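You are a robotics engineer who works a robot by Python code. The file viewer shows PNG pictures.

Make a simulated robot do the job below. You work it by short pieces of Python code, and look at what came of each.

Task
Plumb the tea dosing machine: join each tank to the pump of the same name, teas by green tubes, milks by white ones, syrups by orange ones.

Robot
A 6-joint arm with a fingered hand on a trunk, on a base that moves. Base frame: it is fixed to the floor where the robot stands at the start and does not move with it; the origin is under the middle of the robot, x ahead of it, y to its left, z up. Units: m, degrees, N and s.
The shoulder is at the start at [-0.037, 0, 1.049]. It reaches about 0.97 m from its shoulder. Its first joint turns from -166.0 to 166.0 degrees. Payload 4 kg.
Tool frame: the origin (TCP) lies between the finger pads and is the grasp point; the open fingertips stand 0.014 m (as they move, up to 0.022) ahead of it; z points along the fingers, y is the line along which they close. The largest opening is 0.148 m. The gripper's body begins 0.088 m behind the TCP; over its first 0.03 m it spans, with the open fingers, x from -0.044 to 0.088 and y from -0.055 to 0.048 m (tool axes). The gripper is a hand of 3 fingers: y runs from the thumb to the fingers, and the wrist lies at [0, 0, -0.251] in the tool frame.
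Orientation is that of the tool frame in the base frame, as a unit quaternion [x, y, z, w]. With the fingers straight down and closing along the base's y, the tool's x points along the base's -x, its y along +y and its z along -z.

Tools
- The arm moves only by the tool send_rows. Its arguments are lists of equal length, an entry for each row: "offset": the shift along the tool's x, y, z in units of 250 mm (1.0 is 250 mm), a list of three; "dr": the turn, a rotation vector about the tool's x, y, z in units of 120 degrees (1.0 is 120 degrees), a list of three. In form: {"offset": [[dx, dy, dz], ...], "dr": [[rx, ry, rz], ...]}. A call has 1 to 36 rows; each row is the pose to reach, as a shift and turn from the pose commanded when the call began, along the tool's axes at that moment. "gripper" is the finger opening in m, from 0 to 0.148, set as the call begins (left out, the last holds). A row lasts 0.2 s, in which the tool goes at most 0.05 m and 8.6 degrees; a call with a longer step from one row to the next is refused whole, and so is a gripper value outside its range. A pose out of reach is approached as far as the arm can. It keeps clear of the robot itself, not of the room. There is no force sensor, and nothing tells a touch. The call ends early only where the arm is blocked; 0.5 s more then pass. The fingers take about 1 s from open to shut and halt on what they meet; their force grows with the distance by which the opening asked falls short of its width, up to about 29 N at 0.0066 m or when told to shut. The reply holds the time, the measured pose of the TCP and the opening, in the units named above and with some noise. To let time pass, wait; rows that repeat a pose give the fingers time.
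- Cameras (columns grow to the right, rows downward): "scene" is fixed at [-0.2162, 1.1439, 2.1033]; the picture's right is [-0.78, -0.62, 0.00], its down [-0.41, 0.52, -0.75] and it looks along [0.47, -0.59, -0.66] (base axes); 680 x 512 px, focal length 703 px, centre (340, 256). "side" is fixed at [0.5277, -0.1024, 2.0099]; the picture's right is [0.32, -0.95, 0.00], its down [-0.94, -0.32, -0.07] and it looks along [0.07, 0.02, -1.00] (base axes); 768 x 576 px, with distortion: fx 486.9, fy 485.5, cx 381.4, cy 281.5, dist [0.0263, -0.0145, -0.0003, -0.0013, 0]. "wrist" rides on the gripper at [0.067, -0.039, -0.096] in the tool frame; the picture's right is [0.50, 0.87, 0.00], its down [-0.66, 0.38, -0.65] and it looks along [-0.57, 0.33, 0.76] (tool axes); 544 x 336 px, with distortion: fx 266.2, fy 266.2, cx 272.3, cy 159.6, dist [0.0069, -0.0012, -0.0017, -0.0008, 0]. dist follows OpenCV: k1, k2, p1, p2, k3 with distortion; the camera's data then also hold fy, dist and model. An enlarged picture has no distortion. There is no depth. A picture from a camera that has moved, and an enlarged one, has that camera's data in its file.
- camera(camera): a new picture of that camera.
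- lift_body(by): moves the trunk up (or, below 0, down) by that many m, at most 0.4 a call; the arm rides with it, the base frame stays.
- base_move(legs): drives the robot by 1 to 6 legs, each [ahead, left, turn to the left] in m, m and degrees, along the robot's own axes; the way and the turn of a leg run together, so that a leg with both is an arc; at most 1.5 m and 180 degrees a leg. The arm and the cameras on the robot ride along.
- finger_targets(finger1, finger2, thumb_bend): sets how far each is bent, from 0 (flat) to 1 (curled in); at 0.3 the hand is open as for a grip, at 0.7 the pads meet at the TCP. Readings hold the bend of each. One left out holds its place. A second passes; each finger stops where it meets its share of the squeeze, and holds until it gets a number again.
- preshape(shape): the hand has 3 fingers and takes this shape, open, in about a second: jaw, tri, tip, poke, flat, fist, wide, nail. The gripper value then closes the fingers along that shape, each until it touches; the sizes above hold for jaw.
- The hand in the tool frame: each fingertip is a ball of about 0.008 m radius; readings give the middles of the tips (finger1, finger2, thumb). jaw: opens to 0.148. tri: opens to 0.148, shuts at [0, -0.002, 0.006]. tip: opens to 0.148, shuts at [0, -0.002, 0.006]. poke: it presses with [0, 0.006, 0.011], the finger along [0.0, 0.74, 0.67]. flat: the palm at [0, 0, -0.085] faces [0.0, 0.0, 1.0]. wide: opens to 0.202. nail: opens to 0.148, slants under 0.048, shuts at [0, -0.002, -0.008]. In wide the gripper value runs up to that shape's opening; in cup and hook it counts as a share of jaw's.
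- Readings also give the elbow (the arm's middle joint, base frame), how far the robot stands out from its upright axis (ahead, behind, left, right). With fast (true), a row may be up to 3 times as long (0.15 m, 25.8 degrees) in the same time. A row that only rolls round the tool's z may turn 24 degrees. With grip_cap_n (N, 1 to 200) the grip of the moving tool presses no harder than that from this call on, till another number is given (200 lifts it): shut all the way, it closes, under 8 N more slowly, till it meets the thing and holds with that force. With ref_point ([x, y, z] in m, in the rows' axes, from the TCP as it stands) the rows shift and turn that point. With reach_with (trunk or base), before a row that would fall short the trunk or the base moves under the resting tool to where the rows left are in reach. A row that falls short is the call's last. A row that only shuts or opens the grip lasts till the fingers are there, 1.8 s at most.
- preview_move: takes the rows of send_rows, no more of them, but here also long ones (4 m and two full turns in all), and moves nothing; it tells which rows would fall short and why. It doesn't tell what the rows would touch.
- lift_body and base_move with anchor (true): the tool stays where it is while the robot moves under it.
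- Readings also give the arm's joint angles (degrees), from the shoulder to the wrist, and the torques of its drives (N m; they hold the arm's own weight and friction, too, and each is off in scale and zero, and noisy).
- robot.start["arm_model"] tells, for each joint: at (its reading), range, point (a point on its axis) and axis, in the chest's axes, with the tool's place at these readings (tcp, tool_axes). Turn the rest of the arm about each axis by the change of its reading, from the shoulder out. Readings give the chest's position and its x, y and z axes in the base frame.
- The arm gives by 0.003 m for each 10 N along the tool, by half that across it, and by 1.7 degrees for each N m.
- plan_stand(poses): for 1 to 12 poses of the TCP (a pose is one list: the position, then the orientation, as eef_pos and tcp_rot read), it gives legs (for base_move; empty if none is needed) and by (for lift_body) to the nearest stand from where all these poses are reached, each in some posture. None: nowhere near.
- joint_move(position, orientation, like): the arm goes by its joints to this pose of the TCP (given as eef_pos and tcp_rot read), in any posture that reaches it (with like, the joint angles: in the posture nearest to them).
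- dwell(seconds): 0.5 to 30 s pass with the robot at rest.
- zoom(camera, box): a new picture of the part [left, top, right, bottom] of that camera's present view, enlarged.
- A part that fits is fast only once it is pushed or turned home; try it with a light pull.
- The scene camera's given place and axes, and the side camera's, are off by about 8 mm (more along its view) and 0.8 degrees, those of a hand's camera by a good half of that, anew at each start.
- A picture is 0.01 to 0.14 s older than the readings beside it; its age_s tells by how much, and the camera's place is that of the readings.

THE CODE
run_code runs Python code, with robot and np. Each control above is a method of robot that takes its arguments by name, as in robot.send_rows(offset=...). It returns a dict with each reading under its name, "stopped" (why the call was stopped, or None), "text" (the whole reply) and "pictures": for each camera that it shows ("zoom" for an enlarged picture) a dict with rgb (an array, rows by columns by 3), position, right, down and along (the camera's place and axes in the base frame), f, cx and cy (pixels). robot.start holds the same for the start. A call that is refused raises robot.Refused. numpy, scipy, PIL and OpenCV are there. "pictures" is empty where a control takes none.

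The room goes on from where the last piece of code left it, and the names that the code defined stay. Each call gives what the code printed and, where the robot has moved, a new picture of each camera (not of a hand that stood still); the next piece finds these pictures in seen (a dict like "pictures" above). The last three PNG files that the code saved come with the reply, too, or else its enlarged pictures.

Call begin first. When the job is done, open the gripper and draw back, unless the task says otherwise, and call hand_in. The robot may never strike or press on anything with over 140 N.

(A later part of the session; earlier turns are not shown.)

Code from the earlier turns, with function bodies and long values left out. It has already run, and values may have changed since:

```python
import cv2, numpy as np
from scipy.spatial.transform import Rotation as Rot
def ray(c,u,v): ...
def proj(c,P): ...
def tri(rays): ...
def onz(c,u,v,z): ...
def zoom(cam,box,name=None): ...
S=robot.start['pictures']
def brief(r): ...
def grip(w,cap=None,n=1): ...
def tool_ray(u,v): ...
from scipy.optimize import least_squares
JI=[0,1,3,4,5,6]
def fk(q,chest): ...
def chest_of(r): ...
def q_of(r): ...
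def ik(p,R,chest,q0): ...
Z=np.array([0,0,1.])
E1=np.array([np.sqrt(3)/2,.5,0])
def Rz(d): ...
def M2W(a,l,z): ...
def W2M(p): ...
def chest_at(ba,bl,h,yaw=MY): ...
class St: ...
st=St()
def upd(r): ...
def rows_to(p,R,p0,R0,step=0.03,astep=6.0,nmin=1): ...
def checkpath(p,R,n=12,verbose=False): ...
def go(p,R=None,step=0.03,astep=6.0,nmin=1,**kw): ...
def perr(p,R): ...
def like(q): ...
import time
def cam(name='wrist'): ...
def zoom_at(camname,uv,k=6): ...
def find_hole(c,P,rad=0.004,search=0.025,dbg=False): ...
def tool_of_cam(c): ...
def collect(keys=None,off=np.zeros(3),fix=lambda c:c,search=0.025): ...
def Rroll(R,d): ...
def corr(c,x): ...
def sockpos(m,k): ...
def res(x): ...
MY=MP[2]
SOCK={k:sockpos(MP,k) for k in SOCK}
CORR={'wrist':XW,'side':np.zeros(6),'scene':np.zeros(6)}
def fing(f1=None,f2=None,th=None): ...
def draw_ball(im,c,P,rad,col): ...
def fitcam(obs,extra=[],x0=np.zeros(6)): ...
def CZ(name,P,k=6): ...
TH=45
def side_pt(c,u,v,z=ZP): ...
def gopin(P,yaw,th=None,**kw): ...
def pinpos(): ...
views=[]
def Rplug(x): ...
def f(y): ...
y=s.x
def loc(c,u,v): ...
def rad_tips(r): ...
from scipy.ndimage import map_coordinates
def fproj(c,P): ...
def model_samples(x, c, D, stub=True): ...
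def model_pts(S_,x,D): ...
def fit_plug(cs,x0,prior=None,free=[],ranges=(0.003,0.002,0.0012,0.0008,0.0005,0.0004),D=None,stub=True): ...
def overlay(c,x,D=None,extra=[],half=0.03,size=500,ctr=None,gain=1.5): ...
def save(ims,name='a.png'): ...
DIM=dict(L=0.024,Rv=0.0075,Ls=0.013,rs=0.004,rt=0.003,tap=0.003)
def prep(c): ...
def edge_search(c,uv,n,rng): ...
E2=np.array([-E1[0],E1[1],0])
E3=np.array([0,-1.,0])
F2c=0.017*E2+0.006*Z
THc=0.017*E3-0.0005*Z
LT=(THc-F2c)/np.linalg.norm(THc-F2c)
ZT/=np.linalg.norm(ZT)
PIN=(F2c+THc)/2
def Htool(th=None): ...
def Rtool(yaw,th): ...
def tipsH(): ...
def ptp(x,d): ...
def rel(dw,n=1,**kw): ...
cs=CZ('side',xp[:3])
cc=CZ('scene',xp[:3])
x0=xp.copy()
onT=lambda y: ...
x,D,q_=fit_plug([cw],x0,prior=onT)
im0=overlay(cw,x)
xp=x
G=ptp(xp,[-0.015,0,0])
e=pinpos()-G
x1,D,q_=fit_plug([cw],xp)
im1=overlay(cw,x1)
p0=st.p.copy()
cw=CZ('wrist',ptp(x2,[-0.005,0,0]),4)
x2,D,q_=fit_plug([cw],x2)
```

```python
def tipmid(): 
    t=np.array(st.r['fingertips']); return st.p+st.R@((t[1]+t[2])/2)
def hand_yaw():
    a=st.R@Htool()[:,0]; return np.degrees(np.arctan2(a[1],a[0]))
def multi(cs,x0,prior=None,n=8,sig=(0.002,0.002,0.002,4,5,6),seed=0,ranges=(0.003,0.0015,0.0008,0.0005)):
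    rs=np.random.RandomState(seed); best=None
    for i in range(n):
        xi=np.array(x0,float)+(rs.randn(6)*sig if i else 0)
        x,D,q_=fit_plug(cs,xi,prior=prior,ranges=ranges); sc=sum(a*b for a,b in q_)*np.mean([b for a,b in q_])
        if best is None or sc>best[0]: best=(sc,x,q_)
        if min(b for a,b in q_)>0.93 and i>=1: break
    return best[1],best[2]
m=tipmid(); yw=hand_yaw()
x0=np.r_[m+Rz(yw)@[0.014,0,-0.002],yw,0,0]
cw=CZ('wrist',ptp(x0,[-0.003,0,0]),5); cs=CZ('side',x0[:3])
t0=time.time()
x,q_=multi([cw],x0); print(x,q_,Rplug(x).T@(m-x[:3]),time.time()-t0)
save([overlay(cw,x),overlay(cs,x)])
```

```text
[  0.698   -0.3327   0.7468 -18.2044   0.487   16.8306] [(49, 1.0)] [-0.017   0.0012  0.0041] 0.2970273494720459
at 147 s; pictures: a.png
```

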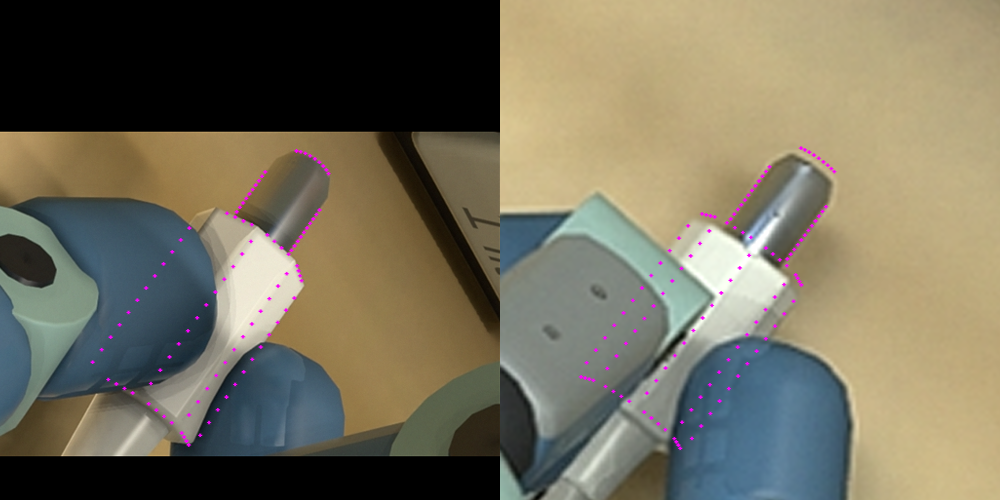

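```python
AX=Rz(MY)@np.array([1.,0,0]); LF=Rz(MY)@np.array([0,1.,0]); RM=Rz(MY)
def set_inhand(x): st.hp=st.R.T@(x[:3]-st.p); st.hR=st.R.T@Rplug(x)
def plug_now():
    e=Rot.from_matrix(st.R@st.hR).as_euler('ZYX',degrees=True); return np.r_[st.p+st.R@st.hp,e[0],-e[1],e[2]]
def minrot(a,b):
    v=np.cross(a,b); s=np.linalg.norm(v); return np.eye(3) if s<1e-9 else Rot.from_rotvec(v/s*np.arctan2(s,a@b)).as_matrix()
def pose_for(tipP,yaw=None,pitch=0):
    yaw=MY if yaw is None else yaw
    R=Rtool(yaw,TH); R=minrot(R@st.hR[:,0],Rplug([0,0,0,yaw,pitch,0])[:,0])@R
    return tipP-R@(st.hp+st.hR[:,0]*DIM['Ls']),R
set_inhand(x)
K=('T',9)
go(*pose_for(SOCK[K]-0.035*AX+0.12*LF+0.01*Z),step=0.015)
go(*pose_for(SOCK[K]-0.035*AX),step=0.015)
go(*pose_for(SOCK[K]-0.012*AX),step=0.008); robot.dwell(seconds=0.5); print(st.q,tipsH())
x0=plug_now()
cw=CZ('wrist',ptp(x0,[0.012,0,0]),3); cs=CZ('side',ptp(x0,[0.012,0,0]))
x,q_=multi([cw],x0); print(x0,x,q_)
def circ(P,r,n=48,off=0): 
    a=np.linspace(0,2*np.pi,n,endpoint=False); return P-off*AX+r*(np.outer(np.cos(a),LF)+np.outer(np.sin(a),Z))
ex=[(circ(SOCK[K],0.004,24),(255,255,0)),(circ(SOCK[K],0.0125),(0,255,255))]
save([overlay(cw,x,extra=ex,ctr=ptp(x,[0.012,0,0]),size=700),overlay(cs,x,extra=ex,ctr=ptp(x,[0.012,0,0]),size=700)])
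def rect(c,P,half=0.03,n=600):
    u=np.linspace(half,-half,n); G=P+u[None,:,None]*LF+u[:,None,None]*Z; uv=fproj(c,G.reshape(-1,3)).reshape(n,n,2).astype(np.float32)-0.5
    return cv2.remap(np.clip(c['rgb']*2.,0,255).astype(np.uint8),uv[...,0],uv[...,1],cv2.INTER_CUBIC)
save([rect(CZ('wrist',SOCK[K],5),SOCK[K],0.015),rect(cs,SOCK[K],0.015)],'b.png')
```

```text
[ 16.8  63.3  91.4  -5.5 -26.3  52.5] [[-42.3  10.3  24.9]
 [  7.1 -17.5   5.8]
 [  5.8   3.    2.8]]
[  0.6809  -0.4979   0.7544 -15.2017   0.0088  17.0034] [  0.679   -0.4999   0.7532 -15.8164   3.4597  13.1693] [(47, 0.89)]
at 152 s; pictures: scene, wrist, side, a.png, b.png
```

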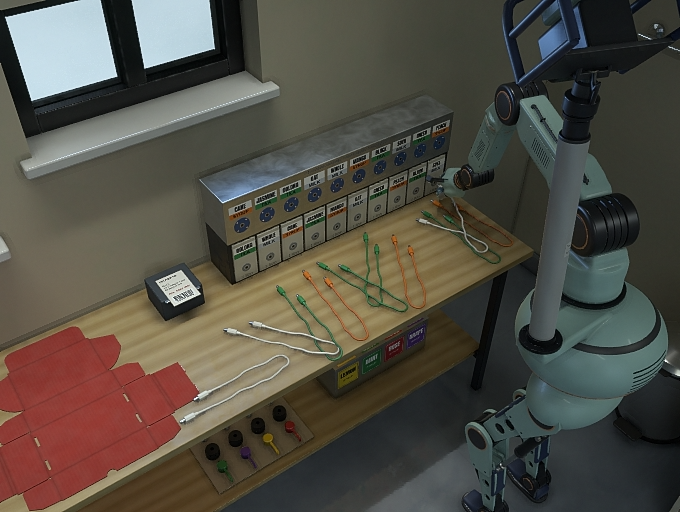

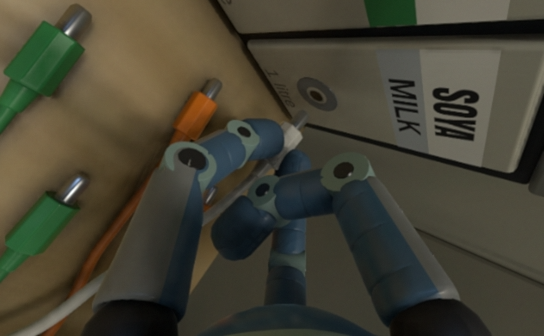

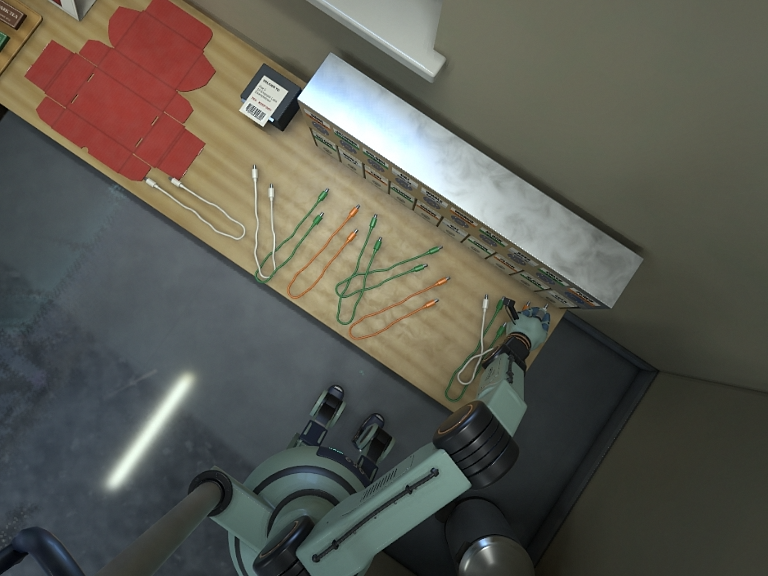

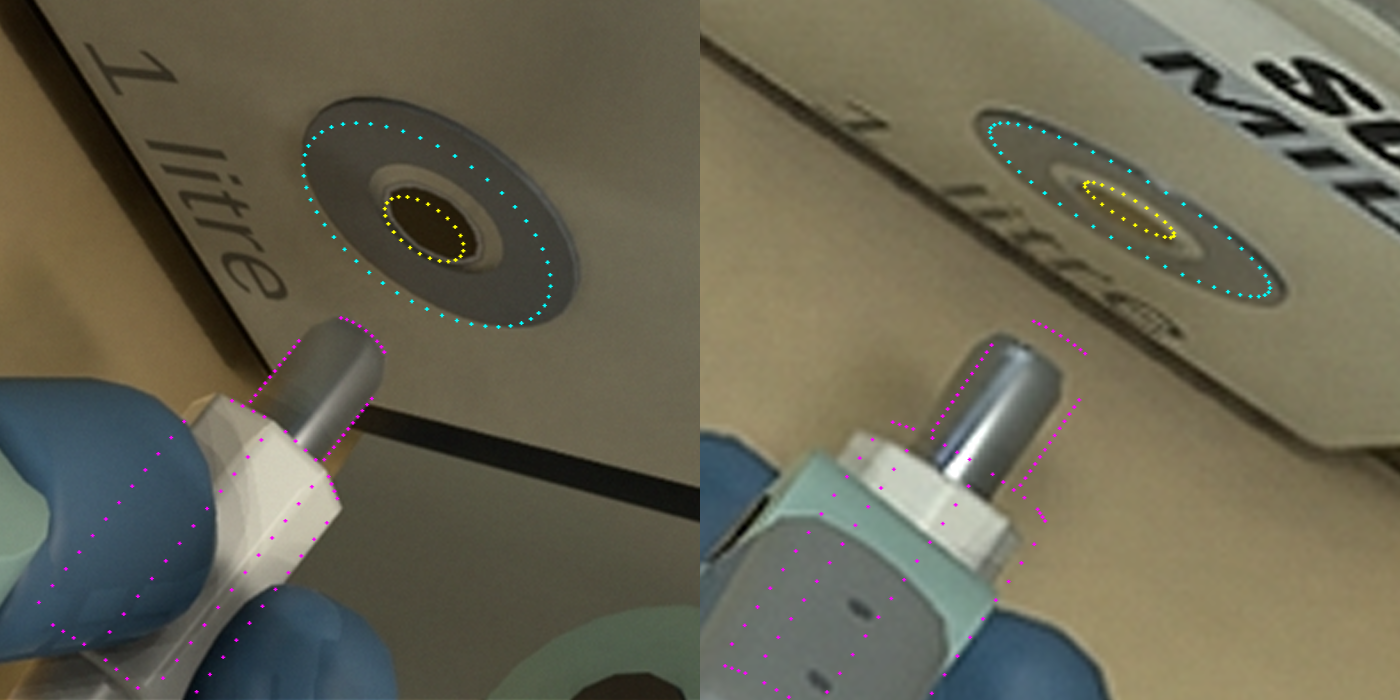

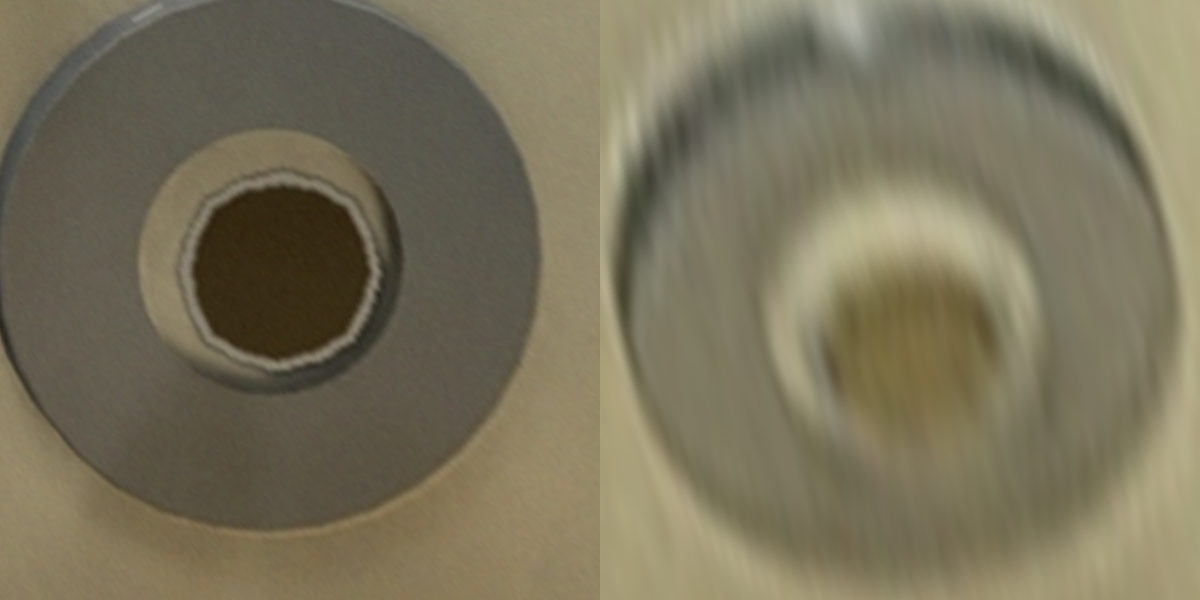

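```python
def fit_circ(c,P,circs,ranges=(0.002,0.001,0.0005),freeR=False,n=60,maskfn=None):
    prep(c); P=np.array(P,float); d=P-c['position']; sc=c['f']/np.linalg.norm(d); d/=np.linalg.norm(d)
    b1=np.cross(d,AX); b1/=np.linalg.norm(b1); b2=np.cross(d,b1); y=np.zeros(3)
    pts=lambda y:np.vstack([circ(P+y[0]*b1+y[1]*b2,r+y[2],n,o) for r,o in circs])
    for rg in ranges:
        uv=fproj(c,pts(y)); U=uv.reshape(-1,n,2); t=(np.roll(U,-1,1)-np.roll(U,1,1)).reshape(-1,2); ds=np.linalg.norm(t,axis=1); t/=ds[:,None]; nn=np.c_[-t[:,1],t[:,0]]
        dd,g=edge_search(c,uv,nn,max(2,rg*sc)); q=uv+dd[:,None]*nn; w=np.clip(g/0.06,0,1)
        if maskfn is not None: w=w*maskfn(uv)
        s=least_squares(lambda y:np.r_[w*((fproj(c,pts(y))-q)*nn).sum(1)/sc/(0.3*rg),y[2]*(0 if freeR else 1e6)],y,loss='cauchy',x_scale=0.001); y=s.x
    e=np.abs(((fproj(c,pts(y))-q)*nn).sum(1))/sc
    return y[0]*b1+y[1]*b2,y[2],float(((e<0.00025)&(w>.3)).mean())
cw5=CZ('wrist',SOCK[K],5)
h=find_hole(cw5,SOCK[K],rad=0.0044,search=0.005); print(h)
o,d=ray(cw5,h[0]+.5,h[1]+.5); Ph=o+d*((SOCK[K]-o)@d)
for r in (0.00445,0.0065,0.0135):
    sh,dr,q_=fit_circ(cw5,Ph,[(r,0)],ranges=(0.0008,0.0004,0.0003) if r>0.005 else (0.0003,0.0002),freeR=True)
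    a=np.linalg.lstsq(np.c_[-AX,d],sh,rcond=None); print(r+dr,q_,'off',a[0][0],np.sqrt(a[1]))
ims=[]
for k in [('T',0),('T',5),('P',0),('P',5),('P',9)]:
    c=CZ('side',SOCK[k]); ims.append(rect(dict(c,rgb=c['rgb']*0.65),SOCK[k],0.03,360))
save(ims)
```

```text
[279.904  159.9448   0.0043]
0.004424740711038311 1.0 off 6.777980136516444e-05 [0.]
0.00672540046188072 0.9666666666666667 off -0.0003077257160312901 [0.]
0.013681527768814173 1.0 off -0.00031685502592111774 [0.0001]
at 152 s; pictures: a.png
```

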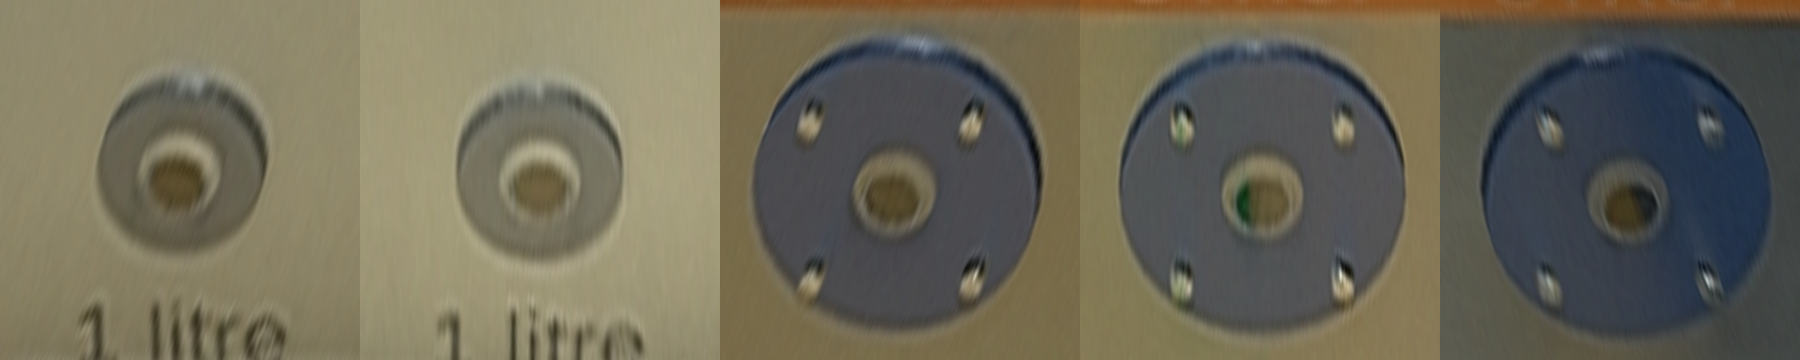

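```python
RING={'T':[(0.0135,-0.0003)],'P':[(0.0236,-0.0003)]}
sob={}
for k in SOCK:
    raw=zoom_at('side',proj(corr(S['side'],CORR['side']),SOCK[k])[0]); c=corr(raw,CORR['side'])
    sh,dr,q_=fit_circ(c,SOCK[k],RING[k[0]],ranges=(0.002,0.0012,0.001),freeR=True)
    uv=fproj(c,(SOCK[k]+sh)[None])[0]; sob[k]=({a:b for a,b in raw.items() if a!='rgb'},*uv)
    print(k,(RM.T@sh*1000).round(2),round(dr*1000,2),round(q_,2),end=' | ')
CORR['side'],e=fitcam([(sob[k],SOCK[k]) for k in sob]); print(CORR['side'],e.round(2).T)
SSH={}
for k in sob:
    o,d=ray(corr(sob[k][0],CORR['side']),*sob[k][1:]); SSH[k]=SOCK[k]-(o+d*((SOCK[k]-o)@d))
def measure(K,x0=None,name='a.png',n=6,wsh=None):
    x0=plug_now() if x0 is None else x0
    ctr=(ptp(x0,[-0.005,0,0])+SOCK[K])/2
    cw=CZ('wrist',ctr,4); cs=CZ('side',ctr); cs['position']=cs['position']+SSH[K]
    if wsh is None:
        h=find_hole(cw,SOCK[K],rad=0.0044,search=0.006); P=SOCK[K]
        if h is not None:
            o,d=ray(cw,h[0]+.5,h[1]+.5); P=o+d*((SOCK[K]-o)@d)
        sh,dr,qc=fit_circ(cw,P,[(0.00443,0),(0.0066,-0.0003)],ranges=(0.0004,0.0003) if h is not None else (0.0015,0.001,0.0005))
        wsh=SOCK[K]-(P+sh)
    else: qc=None;h=0
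    cw['position']=cw['position']+wsh; st.wsh=wsh
    x0=x0.copy(); x0[:3]+=wsh
    # hide the parts of the overhead view that the knuckle covers
    prep(cs); pts=np.array([ptp(x0,[a,l,0.007]) for a in (-0.0035,-0.04) for l in (-0.02,0.02)])
    cv2.fillConvexPoly(cs['mask'],cv2.convexHull(fproj(cs,pts).astype(np.int32)),1)
    x,q_=multi([cw,cs],x0,n=n,sig=(0.001,0.001,0.001,2,3,5),ranges=(0.002,0.0012,0.0008,0.0005))
    e=RM.T@(ptp(x,[DIM['Ls'],0,0])-SOCK[K])
    print('tip-socket mm',(e*1000).round(2),'yaw',round(x[3]-MY,1),'pitch',round(x[4],1),'roll',round(x[5],1),q_,'hole',h is not None,qc,'wsh',(RM.T@wsh*1000).round(1))
    ex=[(circ(SOCK[K],0.00443,24),(255,255,0)),(circ(SOCK[K],RING[K[0]][0][0],48,-0.0003),(0,255,255))]
    st.ims=[overlay(c,x,extra=ex,ctr=ptp(x,[0.008,0,0]),size=520,half=0.028) for c in (cw,cs)]
    if name: save(st.ims,name)
    st.cw,st.cs=cw,cs
    return x,e
x,e=measure(K)
```

```text
('P', 0) [-0.43  0.2  -0.04] 0.63 0.73 | ('P', 1) [-0.42  0.03 -0.1 ] 0.61 0.83 | ('P', 2) [-0.44 -0.12 -0.14] 0.6 0.88 | ('P', 3) [-0.47 -0.31 -0.16] 0.59 0.88 | ('P', 4) [-0.48 -0.33 -0.14] 0.6 0.87 | ('P', 5) [-0.53 -0.38 -0.13] 0.57 0.8 | ('P', 6) [-0.65 -0.41 -0.13] 0.6 0.85 | ('P', 7) [-0.72 -0.45 -0.11] 0.57 0.88 | ('P', 8) [-0.77 -0.42 -0.1 ] 0.58 0.87 | ('P', 9) [-0.79 -0.32 -0.1 ] 0.49 0.75 | ('T', 0) [0.27 0.3  0.15] 0.79 0.85 | ('T', 1) [0.17 0.19 0.08] 0.79 0.88 | ('T', 2) [0.13 0.08 0.04] 0.8 0.88 | ('T', 3) [ 0.13 -0.01  0.03] 0.77 0.87 | ('T', 4) [0.13 0.06 0.03] 0.8 0.88 | ('T', 5) [ 0.02 -0.01  0.  ] 0.81 0.9 | ('T', 6) [-0.05 -0.02 -0.01] 0.78 0.87 | ('T', 7) [ 0.07 -0.1   0.03] 0.78 0.88 | ('T', 8) [-0.07  0.01 -0.02] 0.75 0.88 | ('T', 9) [-0.13  0.07 -0.05] 0.76 0.88 | [-0.0013  0.0026 -0.0033 -0.0011  0.0022  0.0008] [[ 0.11  0.05  0.01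 -0.06 -0.04 -0.03  0.01 -0.02 -0.01  0.01 -0.05 -0.02 -0.03 -0.06  0.02  0.04  0.07 -0.11  0.03  0.07]
 [ 0.02  0.03  0.02 -0.02  0.05  0.06 -0.01 -0.05 -0.04  0.01  0.01 -0.06 -0.07 -0.04  0.07 -0.02 -0.04  0.06  0.01  0.  ]]
tip-socket mm [-12.05   0.43   1.24] yaw -1.6 pitch 1.7 roll 8.3 [(47, 0.64), (52, 0.37)] hole True 0.9666666666666667 wsh [-0.8 -0.1 -0.6]
at 152 s; pictures: a.png
```

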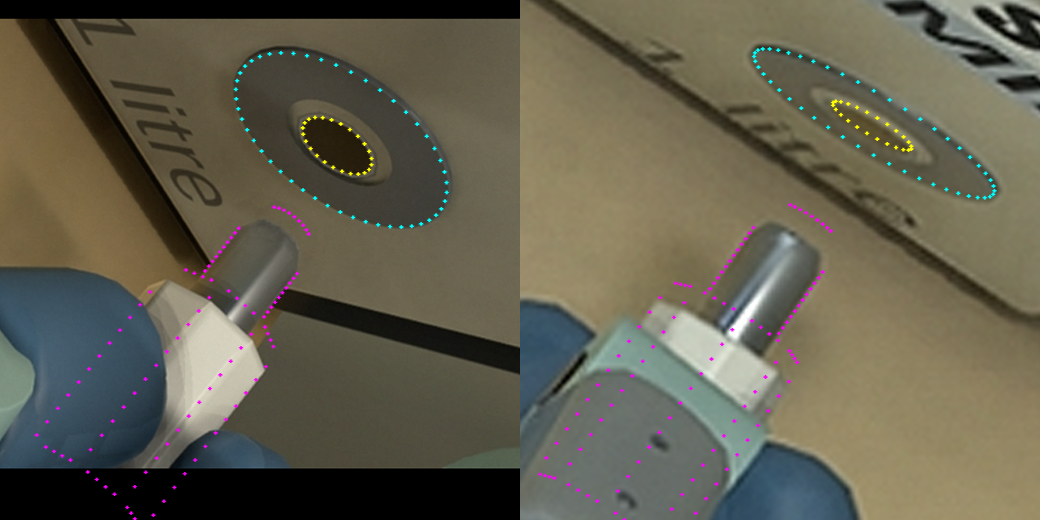

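```python
def score(cs,x):
    tot=[]
    for c in cs:
        S_=model_samples(x,c,DIM); P,T=model_pts(S_,x,DIM); uv=fproj(c,P); t=fproj(c,P+T*1e-4)-uv; t/=np.linalg.norm(t,axis=1)[:,None]; n=np.c_[-t[:,1],t[:,0]]
        sc=c['f']/np.linalg.norm(x[:3]-c['position']); d,g=edge_search(c,uv,n,max(2.5,0.0005*sc)); H,W=c['mask'].shape
        ok=(uv[:,0]>3)&(uv[:,0]<W-3)&(uv[:,1]>3)&(uv[:,1]<H-3)&(c['mask'][np.clip(uv[:,1].astype(int),0,H-1),np.clip(uv[:,0].astype(int),0,W-1)]==0)
        w=np.where(S_[:,0]==0,1,1.5)*np.sqrt(S_[:,5])*ok
        tot.append((w*np.clip(g/0.15,0,1)*np.exp(-0.5*(d/max(0.6,0.0002*sc))**2)).sum()/(w.sum()+10))
    return tot
def multi(cs,x0,prior=None,n=12,sig=(0.002,0.002,0.002,4,5,8),seed=0,ranges=(0.002,0.0012,0.0008,0.0005),starts=None):
    rs=np.random.RandomState(seed); best=None
    if starts is None: starts=[np.array(x0,float)+(rs.randn(6)*sig if i else 0) for i in range(n)]
    for xi in starts:
        x,D,q_=fit_plug(cs,xi,prior=prior,ranges=ranges); sc=score(cs,x)
        if best is None or sum(sc)>best[0]: best=(sum(sc),x,[(a,b,round(float(s),2)) for (a,b),s in zip(q_,sc)])
    return best[1],best[2]
def measure(K,x0=None,name='a.png',n=14,wsh=None,hide=-0.0035):
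    x0=plug_now() if x0 is None else x0
    ctr=(ptp(x0,[-0.018,0,0])+SOCK[K])/2
    cw=CZ('wrist',ctr,3.3); cs=CZ('side',ctr); cs['position']=cs['position']+SSH[K]
    if wsh is None:
        h=find_hole(cw,SOCK[K],rad=0.0044,search=0.006); P=SOCK[K]
        if h is not None:
            o,d=ray(cw,h[0]+.5,h[1]+.5); P=o+d*((SOCK[K]-o)@d)
        sh,dr,qc=fit_circ(cw,P,[(0.00443,0),(0.0066,-0.0003)],ranges=(0.0004,0.0003) if h is not None else (0.0015,0.001,0.0005))
        wsh=SOCK[K]-(P+sh)
    else: qc=None;h=0
    cw['position']=cw['position']+wsh; st.wsh=wsh
    x0=x0.copy(); x0[:3]+=wsh
    xw,qw=multi([cw],x0,n=n,sig=(0.0015,0.0015,0.0015,3,4,8))
    prep(cs); pts=np.array([ptp(xw,[a,l,0.007]) for a in (hide,-0.04) for l in (-0.02,0.02)])
    cv2.fillConvexPoly(cs['mask'],cv2.convexHull(fproj(cs,pts).astype(np.int32)),1)
    d=xw[:3]-cw['position']; d/=np.linalg.norm(d)
    starts=[xw+np.r_[d*t,0,0,0] for t in np.arange(-0.006,0.0061,0.0015)]
    x,q_=multi([cw,cs],xw,starts=starts,ranges=(0.001,0.0008,0.0005,0.0005))
    e=RM.T@(ptp(x,[DIM['Ls'],0,0])-SOCK[K])
    print('tip-socket mm',(e*1000).round(2),'yaw',round(x[3]-MY,1),'pitch',round(x[4],1),'roll',round(x[5],1),q_,'hole',h is not None,qc and round(qc,2),'wsh',(RM.T@wsh*1000).round(1),'wrist only',(RM.T@(ptp(xw,[DIM['Ls'],0,0])-SOCK[K])*1000).round(1),(xw[3:5]-[MY,0]).round(1))
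    ex=[(circ(SOCK[K],0.00443,24),(255,255,0)),(circ(SOCK[K],RING[K[0]][0][0],48,-0.0003),(0,255,255))]
    st.ims=[overlay(c,x,extra=ex,ctr=ptp(x,[0.004,0,0]),size=520,half=0.03) for c in (cw,cs)]
    if name: save(st.ims,name)
    st.cw,st.cs=cw,cs
    return x,e
x,e=measure(K); x,e=measure(K)
```

```text
tip-socket mm [-14.56   0.49   1.23] yaw -1.6 pitch 2.1 roll 8.1 [(47, 0.53, 0.43), (52, 0.73, 0.67)] hole True 0.97 wsh [-0.8 -0.1 -0.6] wrist only [-14.3   1.    1.7] [-1.3  2.7]
tip-socket mm [-14.53   0.52   1.28] yaw -1.3 pitch 2.3 roll 8.2 [(47, 0.51, 0.42), (52, 0.73, 0.67)] hole True 0.98 wsh [-0.8 -0.1 -0.6] wrist only [-14.3   1.    1.7] [-1.3  2.7]
at 152 s; pictures: a.png
```

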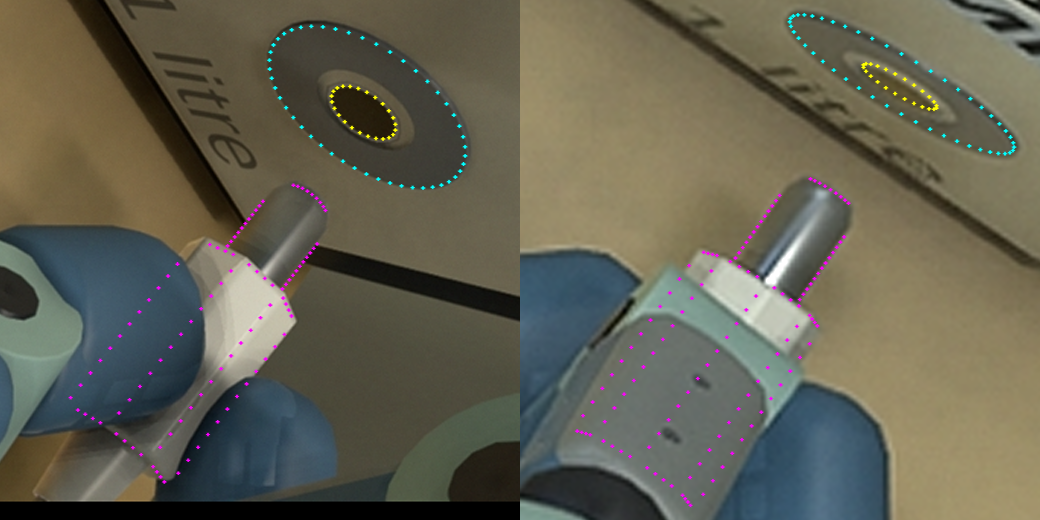

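```python
def adjust(x,tipP,n=4,rot=True,pitch=0,yaw=0):
    tip=ptp(x,[DIM['Ls'],0,0]); Rr=minrot(Rplug(x)[:,0],Rplug([0,0,0,MY+yaw,pitch,0])[:,0]) if rot else np.eye(3)
    tcp=st.p+st.wsh
    newp=tipP+Rr@(tcp-tip); d=st.R.T@(newp-tcp); rv=np.degrees(st.R.T@Rot.from_matrix(Rr).as_rotvec())
    n=max(n,int(np.linalg.norm(rv)/3)+1); ss=np.arange(1,n+1)/n
    xx=x.copy(); xx[:3]-=st.wsh; set_inhand(xx)
    r=upd(robot.send_rows(offset=[(s*d/0.25).tolist() for s in ss],dr=[(s*rv/120).tolist() for s in ss]))
    upd(robot.dwell(seconds=0.5)); return r
_multi0=multi
def multi(cs,x0,**kw):
    x,q_=_multi0(cs,x0,**kw); kw=dict(kw); kw['starts']=[x+[0,0,0,0,0,r] for r in (0,-7,7,-14,14,22)]; kw['ranges']=(0.0008,0.0006,0.0005,0.0004)
    return _multi0(cs,x,**kw)
adjust(x,SOCK[K]-0.005*AX)
x,e=measure(K)
```

```text
tip-socket mm [-4.83 -0.48  0.4 ] yaw -0.8 pitch 1.1 roll 12.4 [(47, 0.66, 0.42), (49, 0.67, 0.61)] hole True 0.96 wsh [-0.8 -0.5 -0. ] wrist only [-2.3 -3.  -2. ] [1.8 4.5]
at 154 s; pictures: scene, wrist, side, a.png
```

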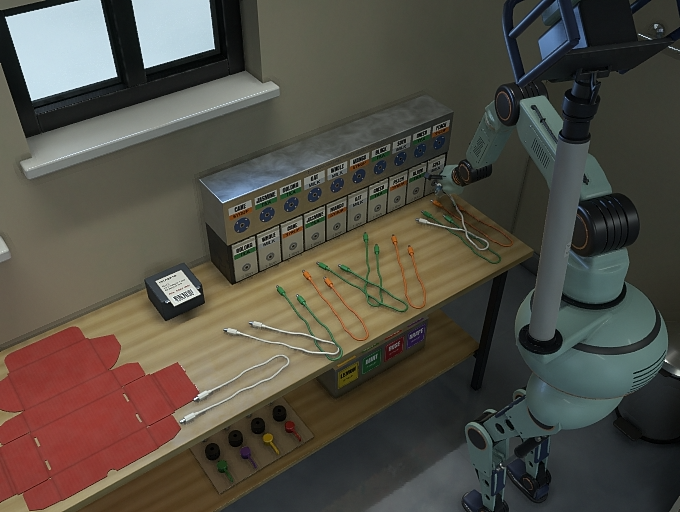

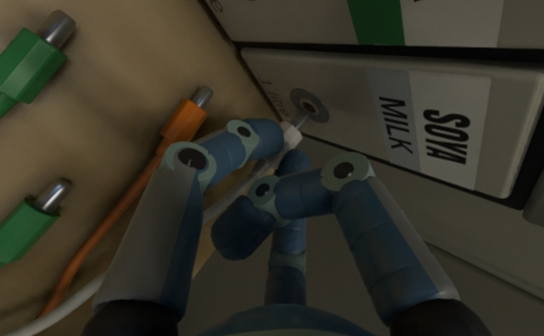

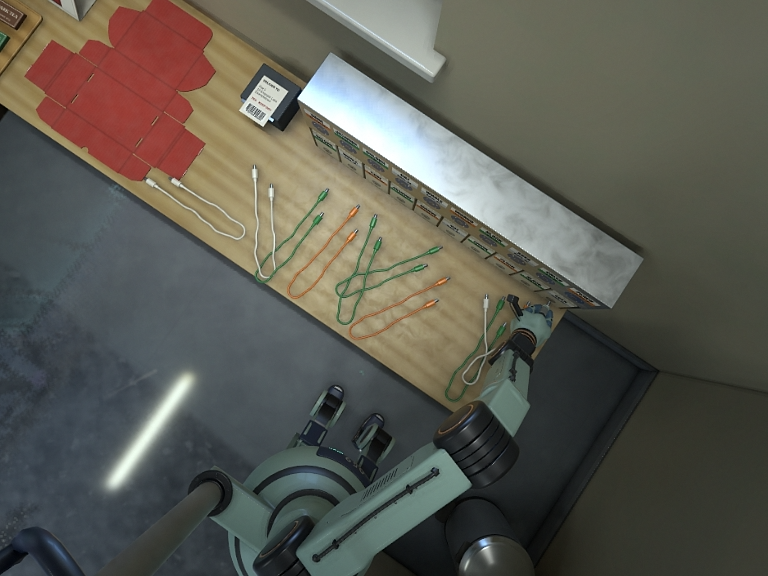

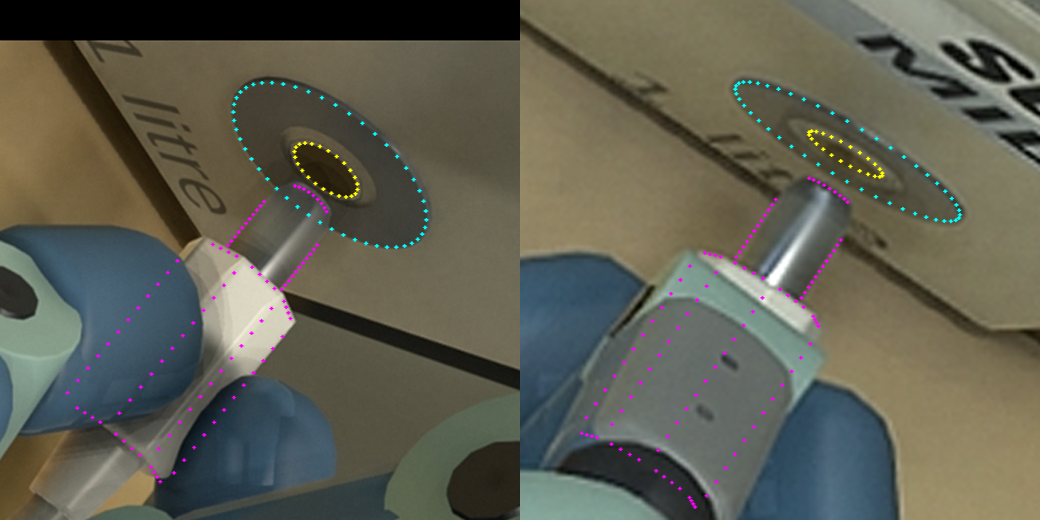

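```python
def relM(a=0,l=0,z=0,n=2): return rel(RM@np.array([a,l,z])/1000,n)
def status(tag=''): print(tag,'tip',(RM.T@(ptp(plug_now(),[DIM['Ls'],0,0])+st.wsh-SOCK[K])*1000).round(1),tipsH()[1:].ravel(),st.r['joint torques'])
def look(K,x=None,name='a.png',half=0.035):
    ctr=SOCK[K]-0.012*AX
    cw=CZ('wrist',ctr,3.3); cs=CZ('side',ctr); cs['position']=cs['position']+SSH[K]; cw['position']=cw['position']+st.wsh
    if x is None: x=plug_now(); x[:3]+=st.wsh
    ims=[overlay(c,x,ctr=ctr,size=520,half=half) for c in (cw,cs)]
    if name: save(ims,name)
    return ims
xx=x.copy(); xx[:3]-=st.wsh; set_inhand(xx)
relM(2,-e[1]*1000,-e[2]*1000); status()
for i in range(3): relM(3,n=3); status()
look(K);
```

```text
tip [-3.6 -1.5  1. ] [  7.1 -17.5   5.8   5.8   3.    2.8] [0.29, -22.37, -0.06, -4.64, 0.2, -0.76, 0.06]
 tip [-0.5 -1.7  1.6] [  6.5 -17.3   6.1   6.1   3.8   3. ] [0.18, -22.46, -0.16, -4.7, 0.15, -0.73, 0.09]
 tip [ 0.7  0.2 -0.4] [  6.5 -17.3   6.1   6.1   3.8   3. ] [-0.47, -23.87, -0.2, -5.19, 0.15, -1.06, 0.02]
 tip [3.  0.  0.9] [  6.5 -17.3   6.1   6.1   3.8   3. ] [-0.24, -24.23, -0.09, -7.07, 0.0, -1.55, 0.1]
at 158 s; pictures: scene, wrist, side, a.png
```

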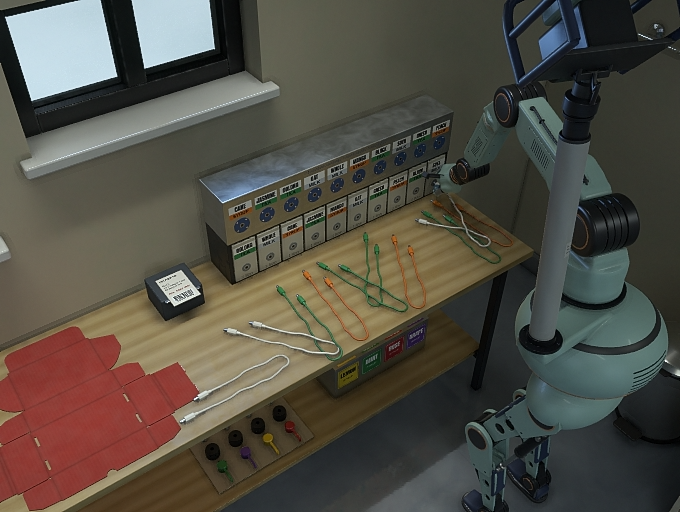

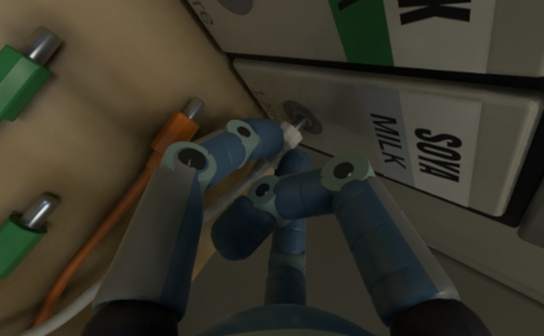

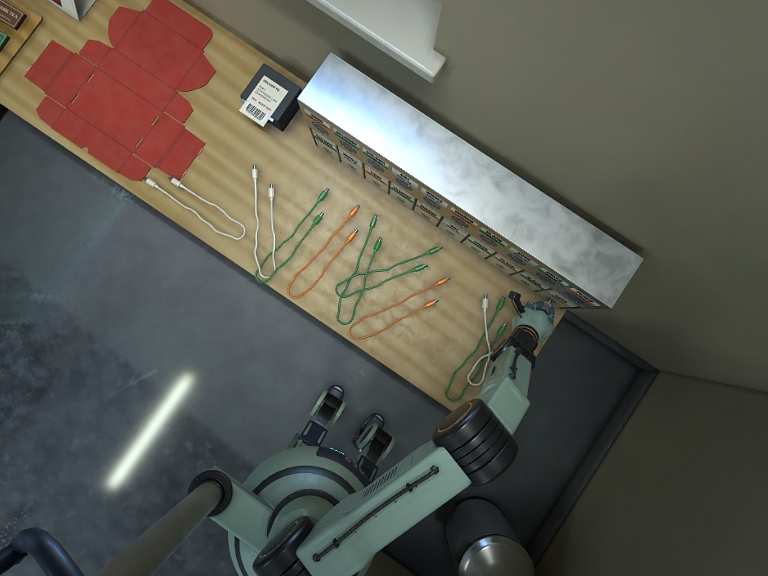

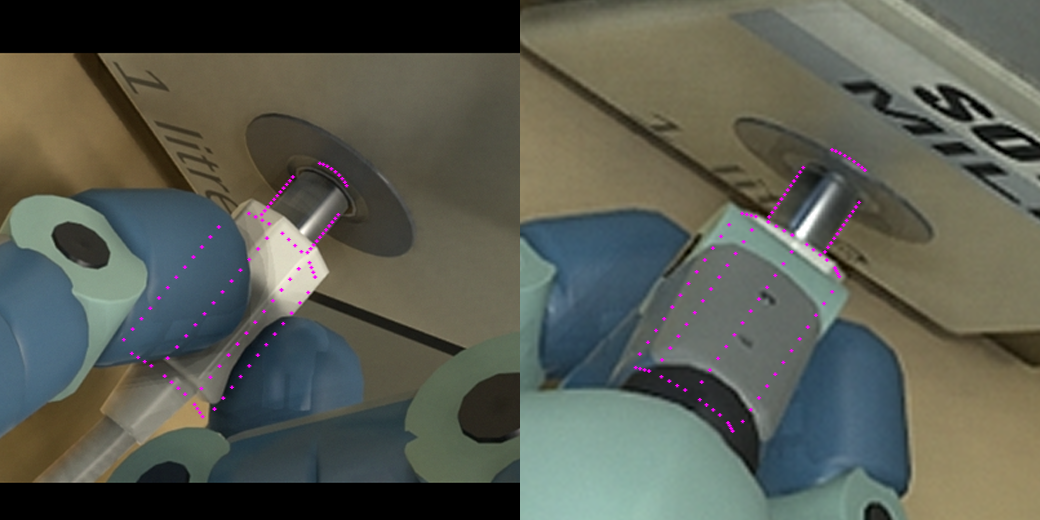

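```python
for i in range(3): relM(2.5,n=3); status()
look(K);
```

```text
tip [ 5.  -0.1  0.3] [  6.8 -16.8   5.4   6.3   3.5   2.4] [-1.51, -24.22, -0.14, -7.46, -0.06, -1.72, 0.11]
 tip [6.5 0.3 1.3] [  6.8 -16.8   5.4   6.3   3.5   2.4] [-2.36, -25.45, -0.09, -8.37, -0.05, -2.03, 0.01]
 tip [7.3 0.2 1.7] [  5.9 -17.1   4.8   6.3   3.5   2.4] [-1.76, -25.19, -0.12, -9.58, -0.07, -2.43, 0.09]
at 160 s; pictures: scene, wrist, side, a.png
```

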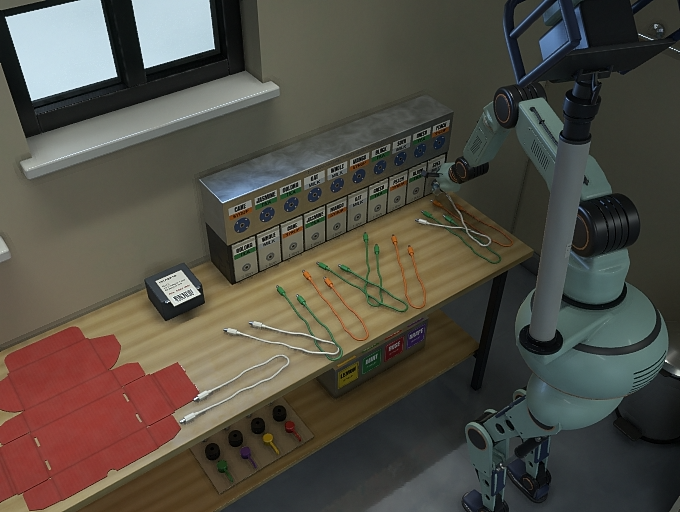

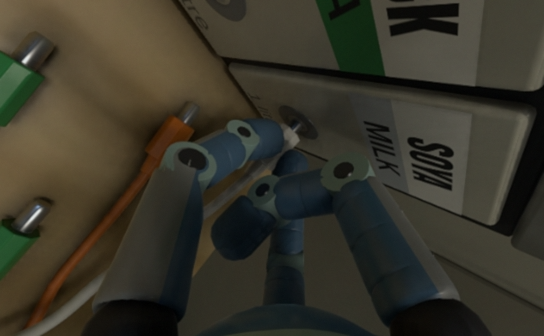

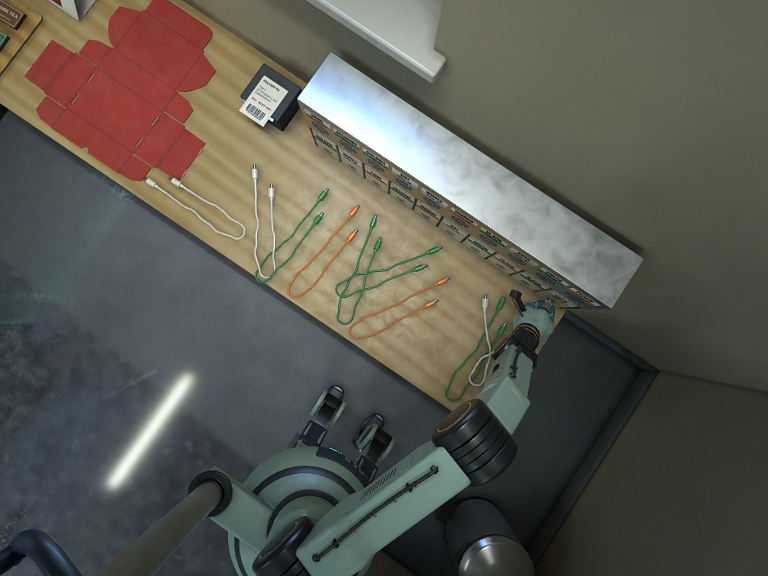

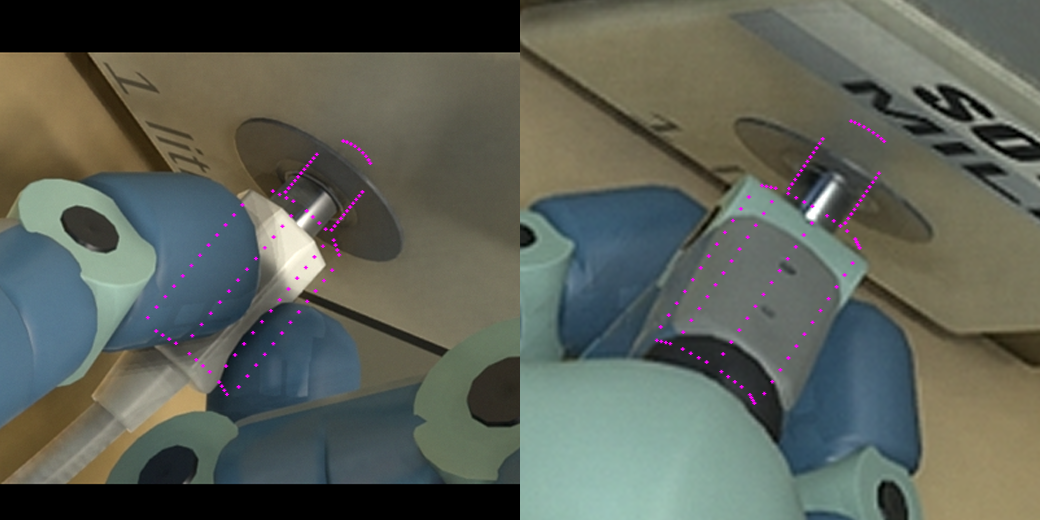

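```python
def seated(K,depth0=0.005,name='a.png',n=20,show=True):
    ctr=SOCK[K]-0.014*AX
    cw=CZ('wrist',ctr,3.6)
    sh,dr,qc=fit_circ(cw,SOCK[K]-st.wsh,RING[K[0]],ranges=(0.0015,0.001,0.0005,0.0004)); w=st.wsh-sh
    cw['position']=cw['position']+w
    def pri(y):
        a=Rplug(y)[:,0]; t=((SOCK[K]+0.002*AX-y[:3])@AX)/(a@AX); d=y[:3]+t*a-SOCK[K]; return [d@LF/0.0002,d[2]/0.0002]
    rs=np.random.RandomState(1); starts=[]
    for i in range(n):
        ang=rs.randn(3)*[4,5,12]; x=np.r_[0,0,0,MY+ang[0],ang[1],ang[2]]; dep=np.clip(depth0+rs.randn()*0.003,0,0.0135)
        x[:3]=SOCK[K]-Rplug(x)[:,0]*(DIM['Ls']-dep); starts.append(x)
    old=dict(DIM); best=None
    for xi in starts:
        x,D,q_=fit_plug([cw],xi,prior=pri,ranges=(0.0015,0.001,0.0006,0.0004),stub=False)
        S_=model_samples(x,cw,DIM,False); sc=q_[0][0]*q_[0][1]**2*score([cw],x)[0]
        if best is None or sc>best[0]: best=(sc,x,q_)
    _,x,q_=best; gap=(SOCK[K]-x[:3])@AX
    print('gap mm',round(gap*1000,1),'yaw',round(x[3]-MY,1),'pitch',round(x[4],1),'roll',round(x[5],1),q_,'ring',round(qc,2),(RM.T@w*1000).round(1))
    cs=CZ('side',ctr); cs['position']=cs['position']+SSH[K]
    ex=[(circ(SOCK[K],RING[K[0]][0][0],48,-0.0003),(0,255,255))]
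    st.ims=[overlay(c,x,extra=ex,ctr=ctr,size=520,half=0.03) for c in (cw,cs)]
    if name: save(st.ims,name)
    return x,gap
xs,gap=seated(K); print(plug_now())
```

```text
gap mm 6.3 yaw 0.0 pitch 7.0 roll 5.2 [(24, 0.83)] ring 0.85 [-0.9 -0.1 -0.5]
[  0.6991  -0.5038   0.7551 -16.1268   0.5975  12.46  ]
at 160 s; pictures: a.png
```

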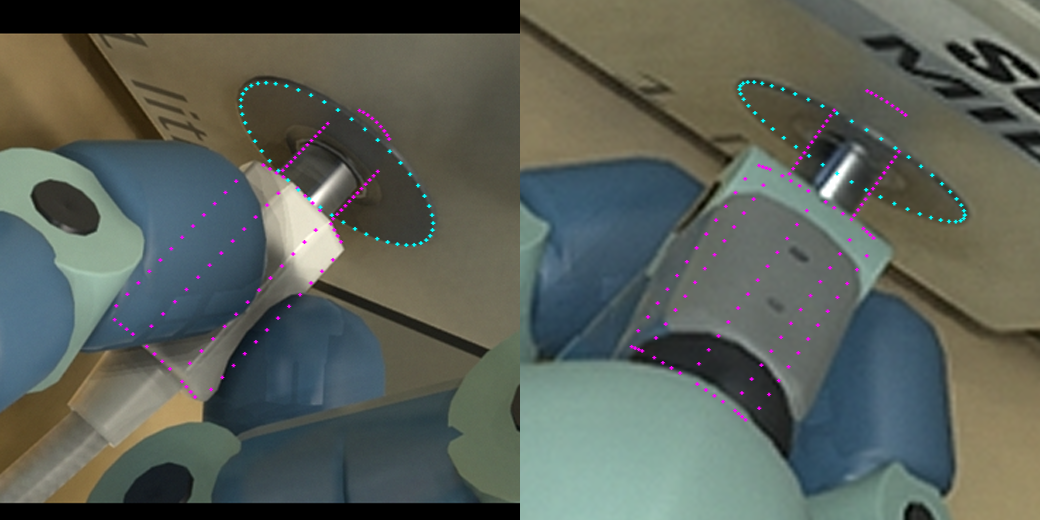

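```python
relM(0,0,2.5,n=4); status(); upd(robot.dwell(seconds=0.5)); status()
xs,gap=seated(K,0.008)
```

```text
tip [8.3 0.7 2.4] [  4.3 -16.7   4.7   6.8   4.2   1.9] [-1.56, -25.85, -0.16, -9.39, -0.08, -2.41, 0.1]
 tip [8.3 0.7 2.4] [  4.3 -16.7   4.7   6.8   4.2   1.9] [-1.53, -25.88, -0.15, -9.09, -0.02, -2.44, 0.07]
gap mm 5.3 yaw 2.5 pitch 5.5 roll -19.6 [(29, 0.72)] ring 0.53 [-0.9 -0.8  0.2]
at 162 s; pictures: scene, wrist, side, a.png
```

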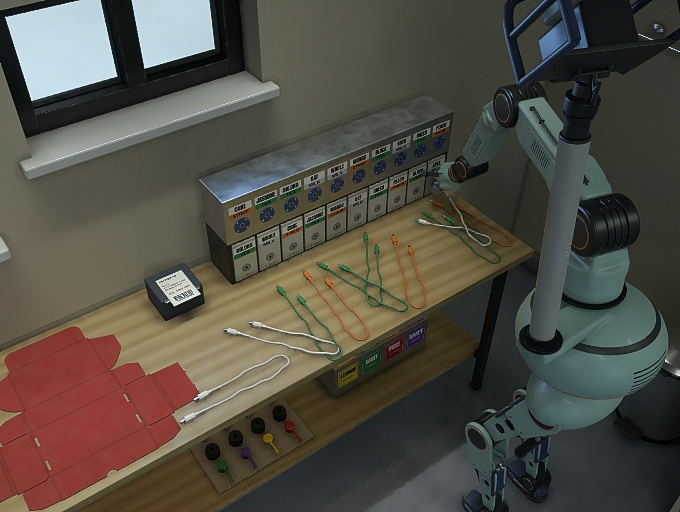

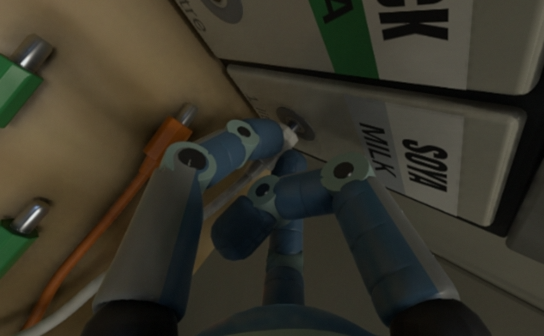

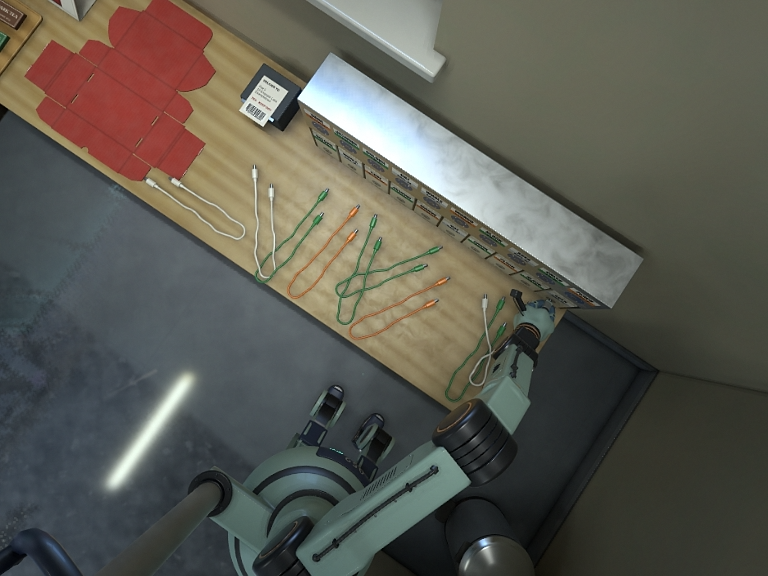

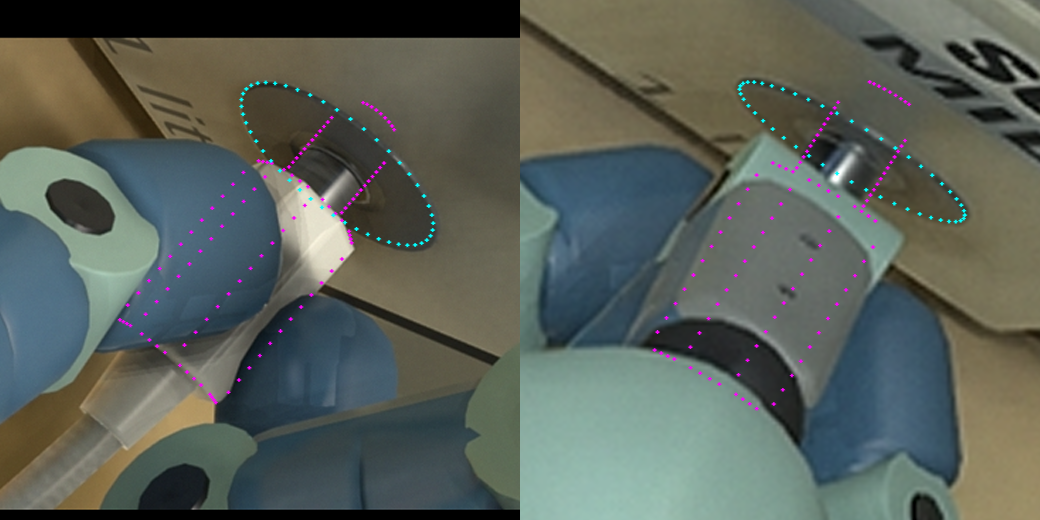

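```python
def jac():
    p0,R0=fk(st.q,st.ch); P=pinpos(); J=[]
    for i in range(6):
        q=st.q.copy(); q[i]+=0.01; p,R=fk(q,st.ch); J.append((p+R@PIN-p0-R0@PIN)/np.radians(0.01))
    return np.array(J)
def tq(): return np.array([st.r['joint torques'][i] for i in JI])
st.t0=np.array([0.25,-22.4,-4.65,0.18,-0.75,0.07])
def force():
    W=np.array([1/1.0,1/1.0,1/0.5,1/0.1,1/0.1,1/0.06]); return (RM.T@np.linalg.lstsq(jac()*W[:,None],(tq()-st.t0)*W,rcond=None)[0]).round(1)
def status(tag=''): print(tag,'tip',(RM.T@(ptp(plug_now(),[DIM['Ls'],0,0])+st.wsh-SOCK[K])*1000).round(1),tipsH()[1:].ravel(),'F',force())
status()
relM(3,0,0,n=4); upd(robot.dwell(seconds=0.5)); status()
xs,gap=seated(K,0.009)
```

```text
tip [8.3 0.7 2.4] [  4.3 -16.7   4.7   6.8   4.2   1.9] F [ 9.2  0.5 -0.3]
 tip [ 9.1 -0.7  3.6] [  4.3 -16.7   4.7   6.8   4.2   1.9] F [11.9 -0.2 -1.1]
gap mm 3.8 yaw 5.1 pitch 7.0 roll -17.9 [(21, 0.86)] ring 0.6 [-0.5 -0.4  0. ]
at 164 s; pictures: scene, wrist, side, a.png
```

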